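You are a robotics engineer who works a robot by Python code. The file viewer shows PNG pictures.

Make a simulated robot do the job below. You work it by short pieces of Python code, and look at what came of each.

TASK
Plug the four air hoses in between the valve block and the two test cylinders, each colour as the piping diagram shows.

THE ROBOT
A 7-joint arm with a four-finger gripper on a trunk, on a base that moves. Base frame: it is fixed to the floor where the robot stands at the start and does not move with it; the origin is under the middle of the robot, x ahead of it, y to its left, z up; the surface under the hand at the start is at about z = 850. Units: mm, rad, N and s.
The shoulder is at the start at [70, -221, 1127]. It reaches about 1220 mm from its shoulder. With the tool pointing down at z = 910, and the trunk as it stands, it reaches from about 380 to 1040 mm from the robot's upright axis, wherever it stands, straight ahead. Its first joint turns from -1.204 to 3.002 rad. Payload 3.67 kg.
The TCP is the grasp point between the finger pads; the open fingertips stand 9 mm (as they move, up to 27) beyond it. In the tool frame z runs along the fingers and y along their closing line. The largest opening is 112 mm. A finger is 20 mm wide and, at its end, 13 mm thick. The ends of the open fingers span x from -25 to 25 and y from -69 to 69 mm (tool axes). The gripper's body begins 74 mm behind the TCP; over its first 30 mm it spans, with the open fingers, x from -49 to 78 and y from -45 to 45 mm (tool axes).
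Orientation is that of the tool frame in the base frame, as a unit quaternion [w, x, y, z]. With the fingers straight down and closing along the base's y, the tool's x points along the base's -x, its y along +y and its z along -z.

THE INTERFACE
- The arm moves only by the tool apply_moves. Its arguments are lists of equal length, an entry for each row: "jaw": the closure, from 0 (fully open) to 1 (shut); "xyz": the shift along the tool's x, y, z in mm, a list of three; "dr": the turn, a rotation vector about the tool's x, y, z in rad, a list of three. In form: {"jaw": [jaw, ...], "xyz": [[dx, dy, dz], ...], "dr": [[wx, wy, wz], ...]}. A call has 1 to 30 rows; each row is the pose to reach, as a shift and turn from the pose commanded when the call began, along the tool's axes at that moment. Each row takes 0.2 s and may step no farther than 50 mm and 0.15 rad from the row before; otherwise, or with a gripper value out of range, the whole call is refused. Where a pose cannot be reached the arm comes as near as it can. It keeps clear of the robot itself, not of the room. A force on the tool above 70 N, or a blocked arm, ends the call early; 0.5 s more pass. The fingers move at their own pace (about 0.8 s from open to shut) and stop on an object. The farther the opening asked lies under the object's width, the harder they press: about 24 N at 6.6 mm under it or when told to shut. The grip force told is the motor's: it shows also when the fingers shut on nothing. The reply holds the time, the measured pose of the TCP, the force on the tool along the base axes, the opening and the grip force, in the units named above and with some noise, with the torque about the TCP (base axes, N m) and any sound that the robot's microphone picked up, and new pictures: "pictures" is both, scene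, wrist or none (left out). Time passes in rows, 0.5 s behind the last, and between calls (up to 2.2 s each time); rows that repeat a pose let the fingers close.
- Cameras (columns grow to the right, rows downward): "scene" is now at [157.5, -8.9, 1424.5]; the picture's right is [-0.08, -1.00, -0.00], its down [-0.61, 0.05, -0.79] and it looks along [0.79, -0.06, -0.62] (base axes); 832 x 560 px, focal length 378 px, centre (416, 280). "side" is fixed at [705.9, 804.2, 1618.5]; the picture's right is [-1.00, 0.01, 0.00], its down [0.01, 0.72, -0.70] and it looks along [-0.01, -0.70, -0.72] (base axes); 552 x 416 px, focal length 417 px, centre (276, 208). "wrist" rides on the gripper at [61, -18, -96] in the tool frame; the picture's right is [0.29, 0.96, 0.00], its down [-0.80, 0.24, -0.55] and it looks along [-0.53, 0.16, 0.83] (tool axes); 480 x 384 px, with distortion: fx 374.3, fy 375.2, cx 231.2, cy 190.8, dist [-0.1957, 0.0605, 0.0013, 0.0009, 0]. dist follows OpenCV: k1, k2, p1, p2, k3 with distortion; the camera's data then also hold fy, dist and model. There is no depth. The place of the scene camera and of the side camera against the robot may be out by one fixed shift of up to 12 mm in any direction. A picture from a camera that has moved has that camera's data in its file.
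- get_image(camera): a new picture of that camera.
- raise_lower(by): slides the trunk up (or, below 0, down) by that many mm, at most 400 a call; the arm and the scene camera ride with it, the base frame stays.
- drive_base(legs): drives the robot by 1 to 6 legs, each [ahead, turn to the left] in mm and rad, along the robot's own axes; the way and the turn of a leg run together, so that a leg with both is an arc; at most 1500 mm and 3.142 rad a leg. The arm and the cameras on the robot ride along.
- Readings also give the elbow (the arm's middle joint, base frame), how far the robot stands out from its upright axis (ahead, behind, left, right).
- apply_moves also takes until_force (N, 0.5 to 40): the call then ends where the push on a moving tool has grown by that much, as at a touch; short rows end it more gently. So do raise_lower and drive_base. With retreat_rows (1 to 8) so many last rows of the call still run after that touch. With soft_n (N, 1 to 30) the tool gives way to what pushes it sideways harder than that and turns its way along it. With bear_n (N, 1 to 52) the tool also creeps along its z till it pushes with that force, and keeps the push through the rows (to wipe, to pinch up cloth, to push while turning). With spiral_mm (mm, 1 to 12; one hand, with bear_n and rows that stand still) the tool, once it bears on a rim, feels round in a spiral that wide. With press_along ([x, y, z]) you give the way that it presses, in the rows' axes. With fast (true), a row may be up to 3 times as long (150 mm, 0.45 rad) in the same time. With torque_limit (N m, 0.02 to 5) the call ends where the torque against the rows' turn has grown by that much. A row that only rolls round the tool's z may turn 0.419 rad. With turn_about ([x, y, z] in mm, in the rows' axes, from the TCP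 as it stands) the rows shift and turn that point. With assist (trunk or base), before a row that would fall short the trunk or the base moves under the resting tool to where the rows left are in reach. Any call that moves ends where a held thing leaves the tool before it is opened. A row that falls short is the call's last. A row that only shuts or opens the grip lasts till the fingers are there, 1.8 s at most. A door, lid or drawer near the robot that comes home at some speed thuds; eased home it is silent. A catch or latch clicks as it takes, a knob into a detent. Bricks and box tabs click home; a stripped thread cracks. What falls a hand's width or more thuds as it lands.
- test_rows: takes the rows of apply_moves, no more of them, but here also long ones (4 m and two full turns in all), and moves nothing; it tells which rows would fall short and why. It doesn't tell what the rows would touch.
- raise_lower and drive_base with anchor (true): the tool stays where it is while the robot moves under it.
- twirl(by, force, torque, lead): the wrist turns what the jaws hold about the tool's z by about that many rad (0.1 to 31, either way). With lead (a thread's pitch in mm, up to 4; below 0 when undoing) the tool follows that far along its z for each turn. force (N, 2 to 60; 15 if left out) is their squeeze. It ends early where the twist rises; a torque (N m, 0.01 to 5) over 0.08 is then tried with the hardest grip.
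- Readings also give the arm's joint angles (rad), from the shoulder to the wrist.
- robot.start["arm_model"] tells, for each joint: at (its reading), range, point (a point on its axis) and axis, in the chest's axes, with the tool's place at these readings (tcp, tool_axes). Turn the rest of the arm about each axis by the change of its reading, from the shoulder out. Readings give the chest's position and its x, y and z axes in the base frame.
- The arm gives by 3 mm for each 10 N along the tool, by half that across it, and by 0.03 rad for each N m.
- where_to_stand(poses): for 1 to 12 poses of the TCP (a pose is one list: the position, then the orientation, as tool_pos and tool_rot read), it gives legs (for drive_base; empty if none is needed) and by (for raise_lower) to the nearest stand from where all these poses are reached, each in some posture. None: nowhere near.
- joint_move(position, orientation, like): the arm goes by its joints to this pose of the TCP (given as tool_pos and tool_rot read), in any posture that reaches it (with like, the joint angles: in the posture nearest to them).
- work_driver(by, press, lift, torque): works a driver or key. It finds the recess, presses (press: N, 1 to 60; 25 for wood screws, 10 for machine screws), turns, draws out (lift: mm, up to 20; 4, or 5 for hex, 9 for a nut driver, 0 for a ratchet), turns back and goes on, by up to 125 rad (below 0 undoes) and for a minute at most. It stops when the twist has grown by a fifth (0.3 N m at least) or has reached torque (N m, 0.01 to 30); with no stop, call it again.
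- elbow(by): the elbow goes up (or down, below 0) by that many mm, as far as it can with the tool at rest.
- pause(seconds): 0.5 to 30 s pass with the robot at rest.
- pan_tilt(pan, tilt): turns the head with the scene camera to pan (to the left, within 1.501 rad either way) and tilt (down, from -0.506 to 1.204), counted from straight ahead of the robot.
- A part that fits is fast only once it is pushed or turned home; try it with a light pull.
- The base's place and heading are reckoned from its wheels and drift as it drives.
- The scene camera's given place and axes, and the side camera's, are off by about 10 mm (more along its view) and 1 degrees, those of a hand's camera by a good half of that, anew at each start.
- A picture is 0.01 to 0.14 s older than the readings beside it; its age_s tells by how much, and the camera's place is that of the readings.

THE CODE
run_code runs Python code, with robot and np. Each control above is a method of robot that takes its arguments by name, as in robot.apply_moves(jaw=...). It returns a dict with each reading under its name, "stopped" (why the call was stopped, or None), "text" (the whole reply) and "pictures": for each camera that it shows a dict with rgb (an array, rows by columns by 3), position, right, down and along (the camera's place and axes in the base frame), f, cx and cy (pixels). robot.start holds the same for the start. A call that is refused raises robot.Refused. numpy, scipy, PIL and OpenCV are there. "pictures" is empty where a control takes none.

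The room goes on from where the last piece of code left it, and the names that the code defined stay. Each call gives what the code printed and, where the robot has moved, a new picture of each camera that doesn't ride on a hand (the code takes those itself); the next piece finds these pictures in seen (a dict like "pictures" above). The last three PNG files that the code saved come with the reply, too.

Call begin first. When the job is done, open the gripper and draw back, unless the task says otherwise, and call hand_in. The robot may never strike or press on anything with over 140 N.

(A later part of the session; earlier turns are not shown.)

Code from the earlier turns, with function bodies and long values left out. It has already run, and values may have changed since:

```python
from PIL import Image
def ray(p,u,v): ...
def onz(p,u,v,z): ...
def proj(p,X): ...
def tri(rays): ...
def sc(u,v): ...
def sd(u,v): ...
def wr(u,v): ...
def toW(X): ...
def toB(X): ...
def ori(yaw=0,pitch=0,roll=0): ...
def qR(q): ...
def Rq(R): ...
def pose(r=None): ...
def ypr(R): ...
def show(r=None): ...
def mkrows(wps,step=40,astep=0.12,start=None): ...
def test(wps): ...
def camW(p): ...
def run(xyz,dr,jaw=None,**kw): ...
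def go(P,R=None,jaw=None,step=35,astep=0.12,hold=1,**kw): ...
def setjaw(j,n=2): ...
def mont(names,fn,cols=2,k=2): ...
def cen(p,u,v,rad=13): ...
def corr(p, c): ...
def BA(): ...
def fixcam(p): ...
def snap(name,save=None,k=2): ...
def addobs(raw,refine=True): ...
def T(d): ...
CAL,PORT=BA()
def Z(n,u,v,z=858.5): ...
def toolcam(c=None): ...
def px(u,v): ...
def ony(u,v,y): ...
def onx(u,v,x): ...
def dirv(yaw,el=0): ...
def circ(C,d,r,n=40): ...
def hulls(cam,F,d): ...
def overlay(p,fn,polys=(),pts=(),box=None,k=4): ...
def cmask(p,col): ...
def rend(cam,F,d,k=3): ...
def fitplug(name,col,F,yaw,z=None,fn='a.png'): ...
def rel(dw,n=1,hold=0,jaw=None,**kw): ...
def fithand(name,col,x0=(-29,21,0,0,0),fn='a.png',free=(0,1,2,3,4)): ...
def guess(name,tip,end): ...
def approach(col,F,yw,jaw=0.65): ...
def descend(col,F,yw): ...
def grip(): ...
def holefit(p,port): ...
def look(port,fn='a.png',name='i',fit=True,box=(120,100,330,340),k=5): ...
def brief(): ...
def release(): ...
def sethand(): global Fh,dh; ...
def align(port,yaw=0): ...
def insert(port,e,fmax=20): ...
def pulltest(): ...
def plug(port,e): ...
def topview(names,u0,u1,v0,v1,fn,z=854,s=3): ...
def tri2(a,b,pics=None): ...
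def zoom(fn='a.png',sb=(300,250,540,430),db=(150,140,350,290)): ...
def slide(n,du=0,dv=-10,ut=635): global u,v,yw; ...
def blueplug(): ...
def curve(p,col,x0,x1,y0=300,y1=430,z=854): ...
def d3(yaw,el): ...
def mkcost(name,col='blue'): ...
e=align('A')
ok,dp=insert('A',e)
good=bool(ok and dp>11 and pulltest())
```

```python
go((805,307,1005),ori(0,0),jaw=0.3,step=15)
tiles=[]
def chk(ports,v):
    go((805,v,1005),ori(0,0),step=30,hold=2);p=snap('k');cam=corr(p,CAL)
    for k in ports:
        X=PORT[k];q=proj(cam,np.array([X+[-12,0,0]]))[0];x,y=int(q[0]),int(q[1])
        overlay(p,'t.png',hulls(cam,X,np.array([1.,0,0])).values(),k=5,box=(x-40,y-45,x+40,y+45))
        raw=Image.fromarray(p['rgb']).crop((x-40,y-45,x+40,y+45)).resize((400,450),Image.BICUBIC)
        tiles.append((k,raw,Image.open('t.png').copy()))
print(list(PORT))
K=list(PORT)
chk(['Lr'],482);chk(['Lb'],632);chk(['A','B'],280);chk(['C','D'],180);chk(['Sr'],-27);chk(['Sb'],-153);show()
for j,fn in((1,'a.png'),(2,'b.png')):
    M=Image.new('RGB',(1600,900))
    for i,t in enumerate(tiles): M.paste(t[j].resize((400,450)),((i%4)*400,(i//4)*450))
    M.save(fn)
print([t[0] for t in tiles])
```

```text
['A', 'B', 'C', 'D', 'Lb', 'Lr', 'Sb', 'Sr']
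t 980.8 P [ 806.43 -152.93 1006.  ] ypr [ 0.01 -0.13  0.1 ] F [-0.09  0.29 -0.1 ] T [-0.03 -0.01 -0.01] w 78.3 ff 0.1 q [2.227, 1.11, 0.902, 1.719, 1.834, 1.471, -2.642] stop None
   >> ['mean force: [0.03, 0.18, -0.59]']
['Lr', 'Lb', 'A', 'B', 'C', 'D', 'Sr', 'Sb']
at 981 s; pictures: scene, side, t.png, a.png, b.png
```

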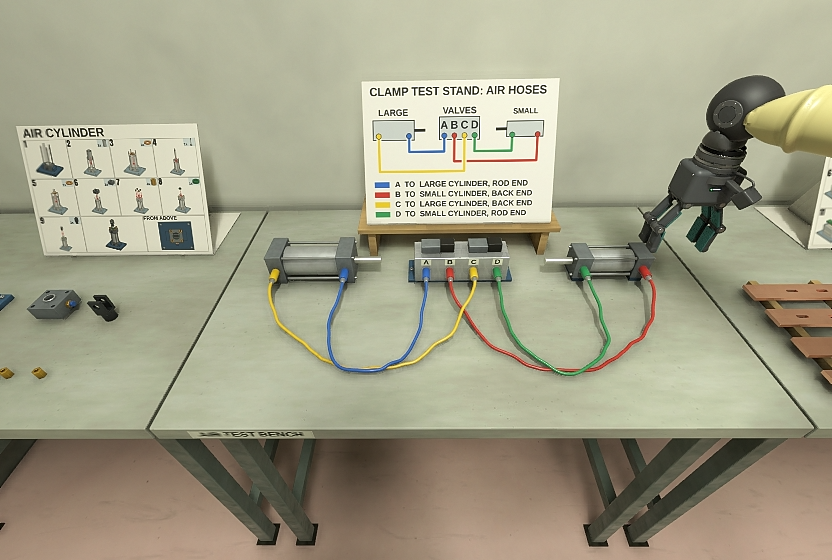

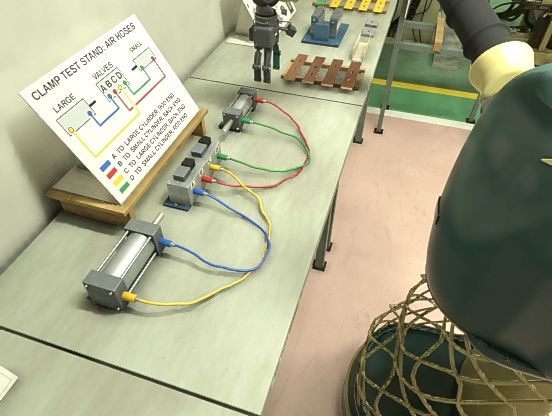

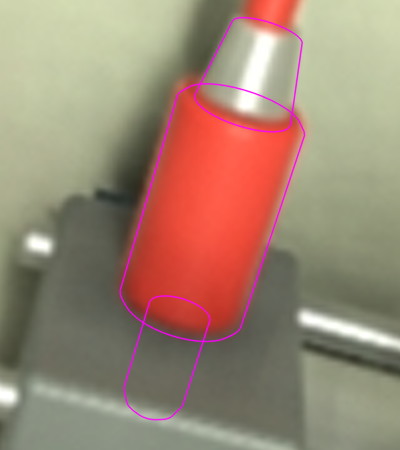

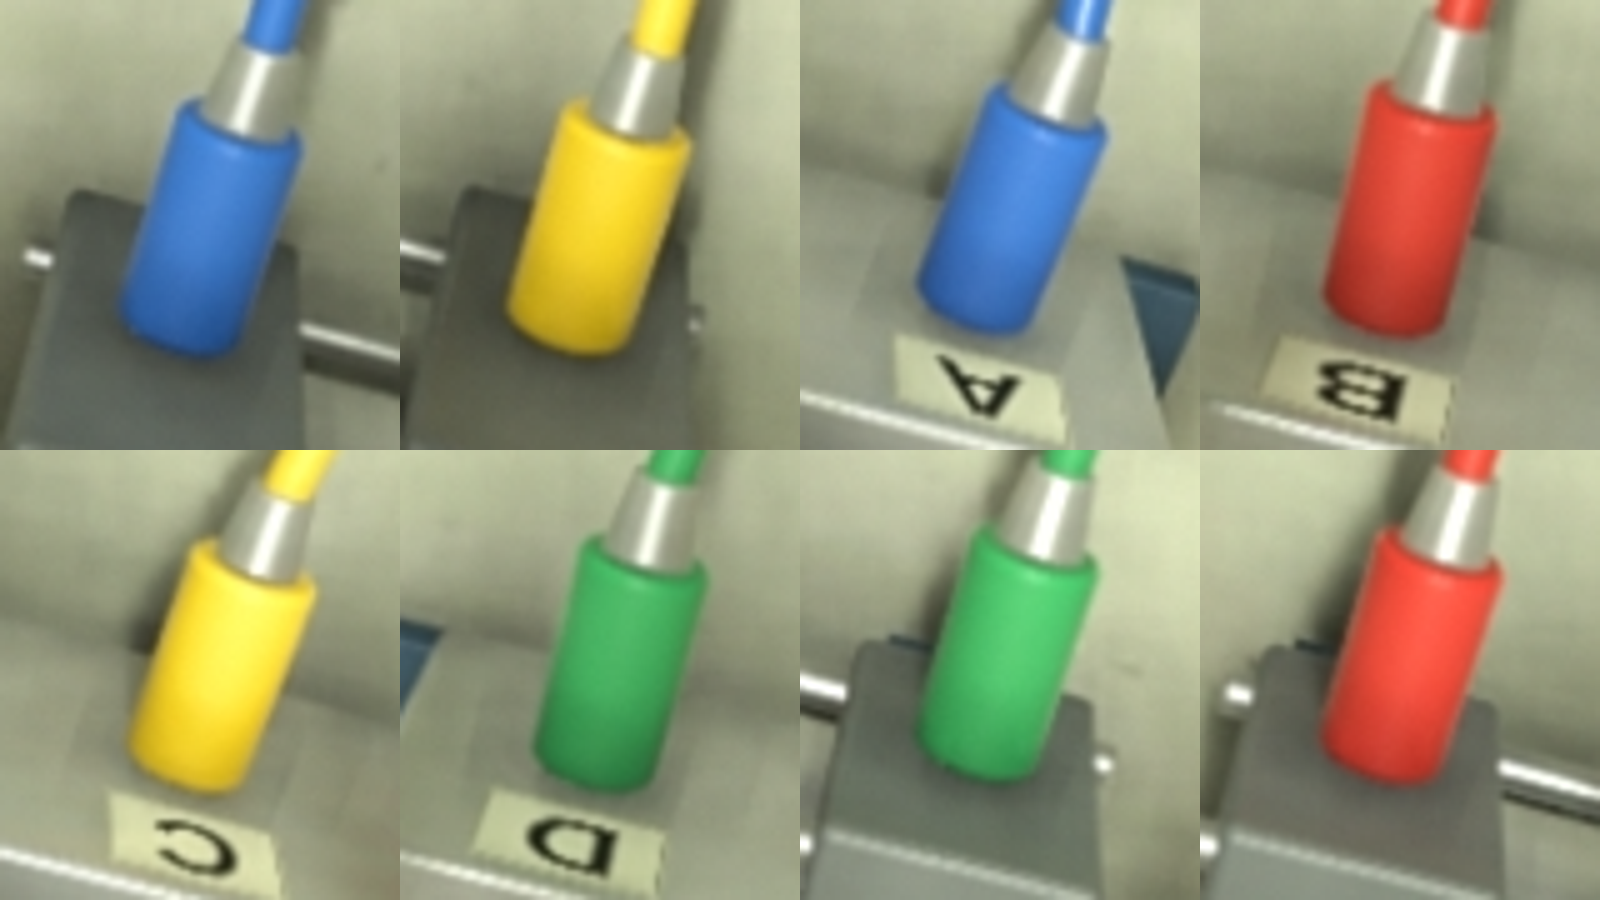

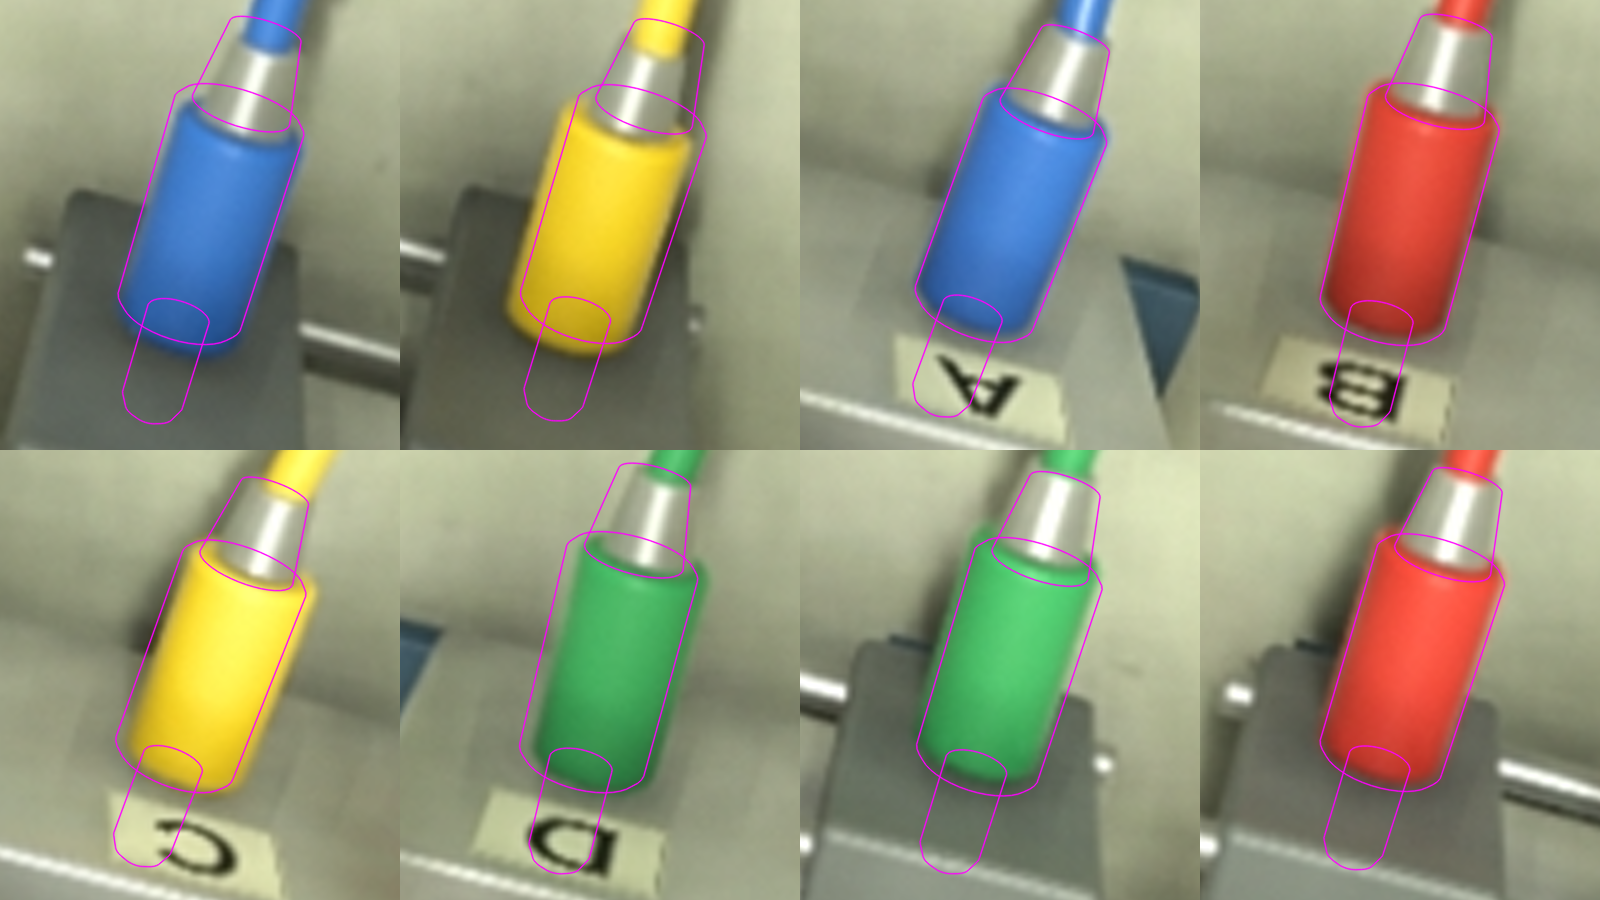

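```python
go((720,-120,1100),ori(-20,0),jaw=0.0,step=25,hold=3);show()
robot.pause(seconds=2)
p=robot.get_image(camera='scene')['pictures']['scene']
Image.fromarray(p['rgb']).crop((240,70,690,400)).resize((1350,990),Image.LANCZOS).save('a.png')
```

```text
t 983.4 P [ 718.43 -120.79 1100.4 ] ypr [-19.71   0.04  -0.11] F [-1.01  0.51 -0.7 ] T [0. 0. 0.] w 112.1 ff 0.0 q [2.433, 1.197, 0.92, 1.911, 1.89, 1.637, -2.173] stop None
   >> ['mean force: [-0.28, -0.02, 0.03]', "joints allow a turn about the tool's z of: [5.934, -0.873]"]
at 985 s; pictures: scene, side, a.png
```

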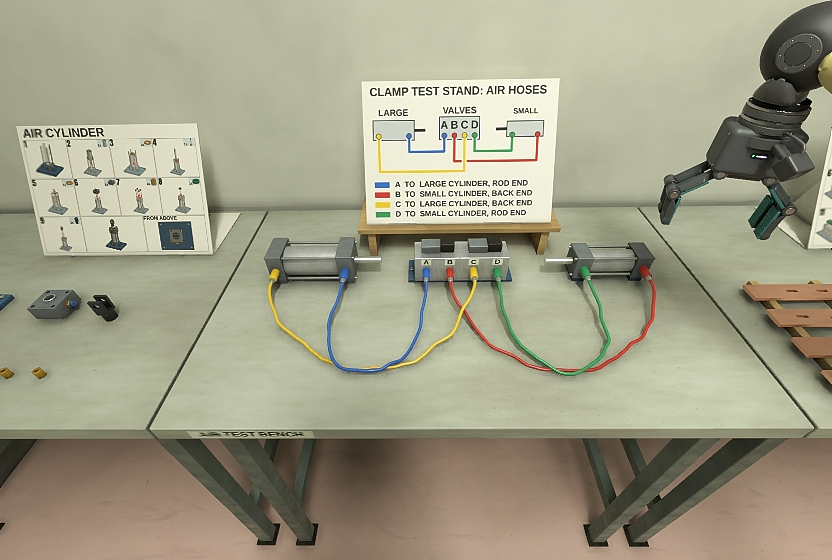

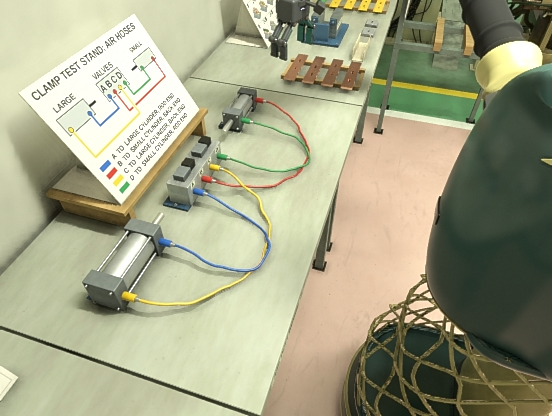

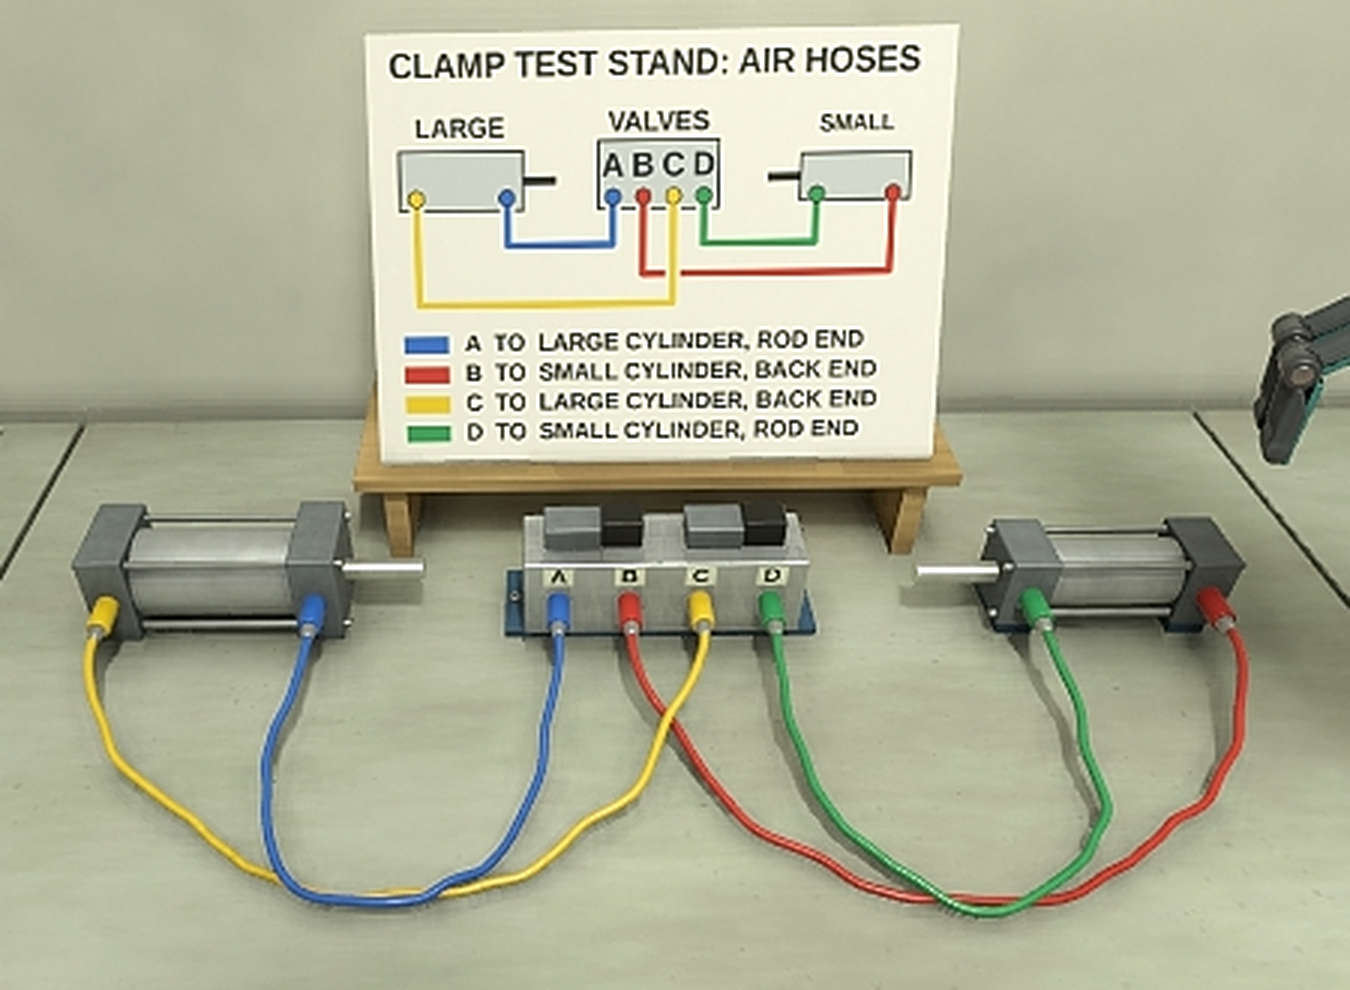

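Request:
hand_in()

```text
Handed in.
```

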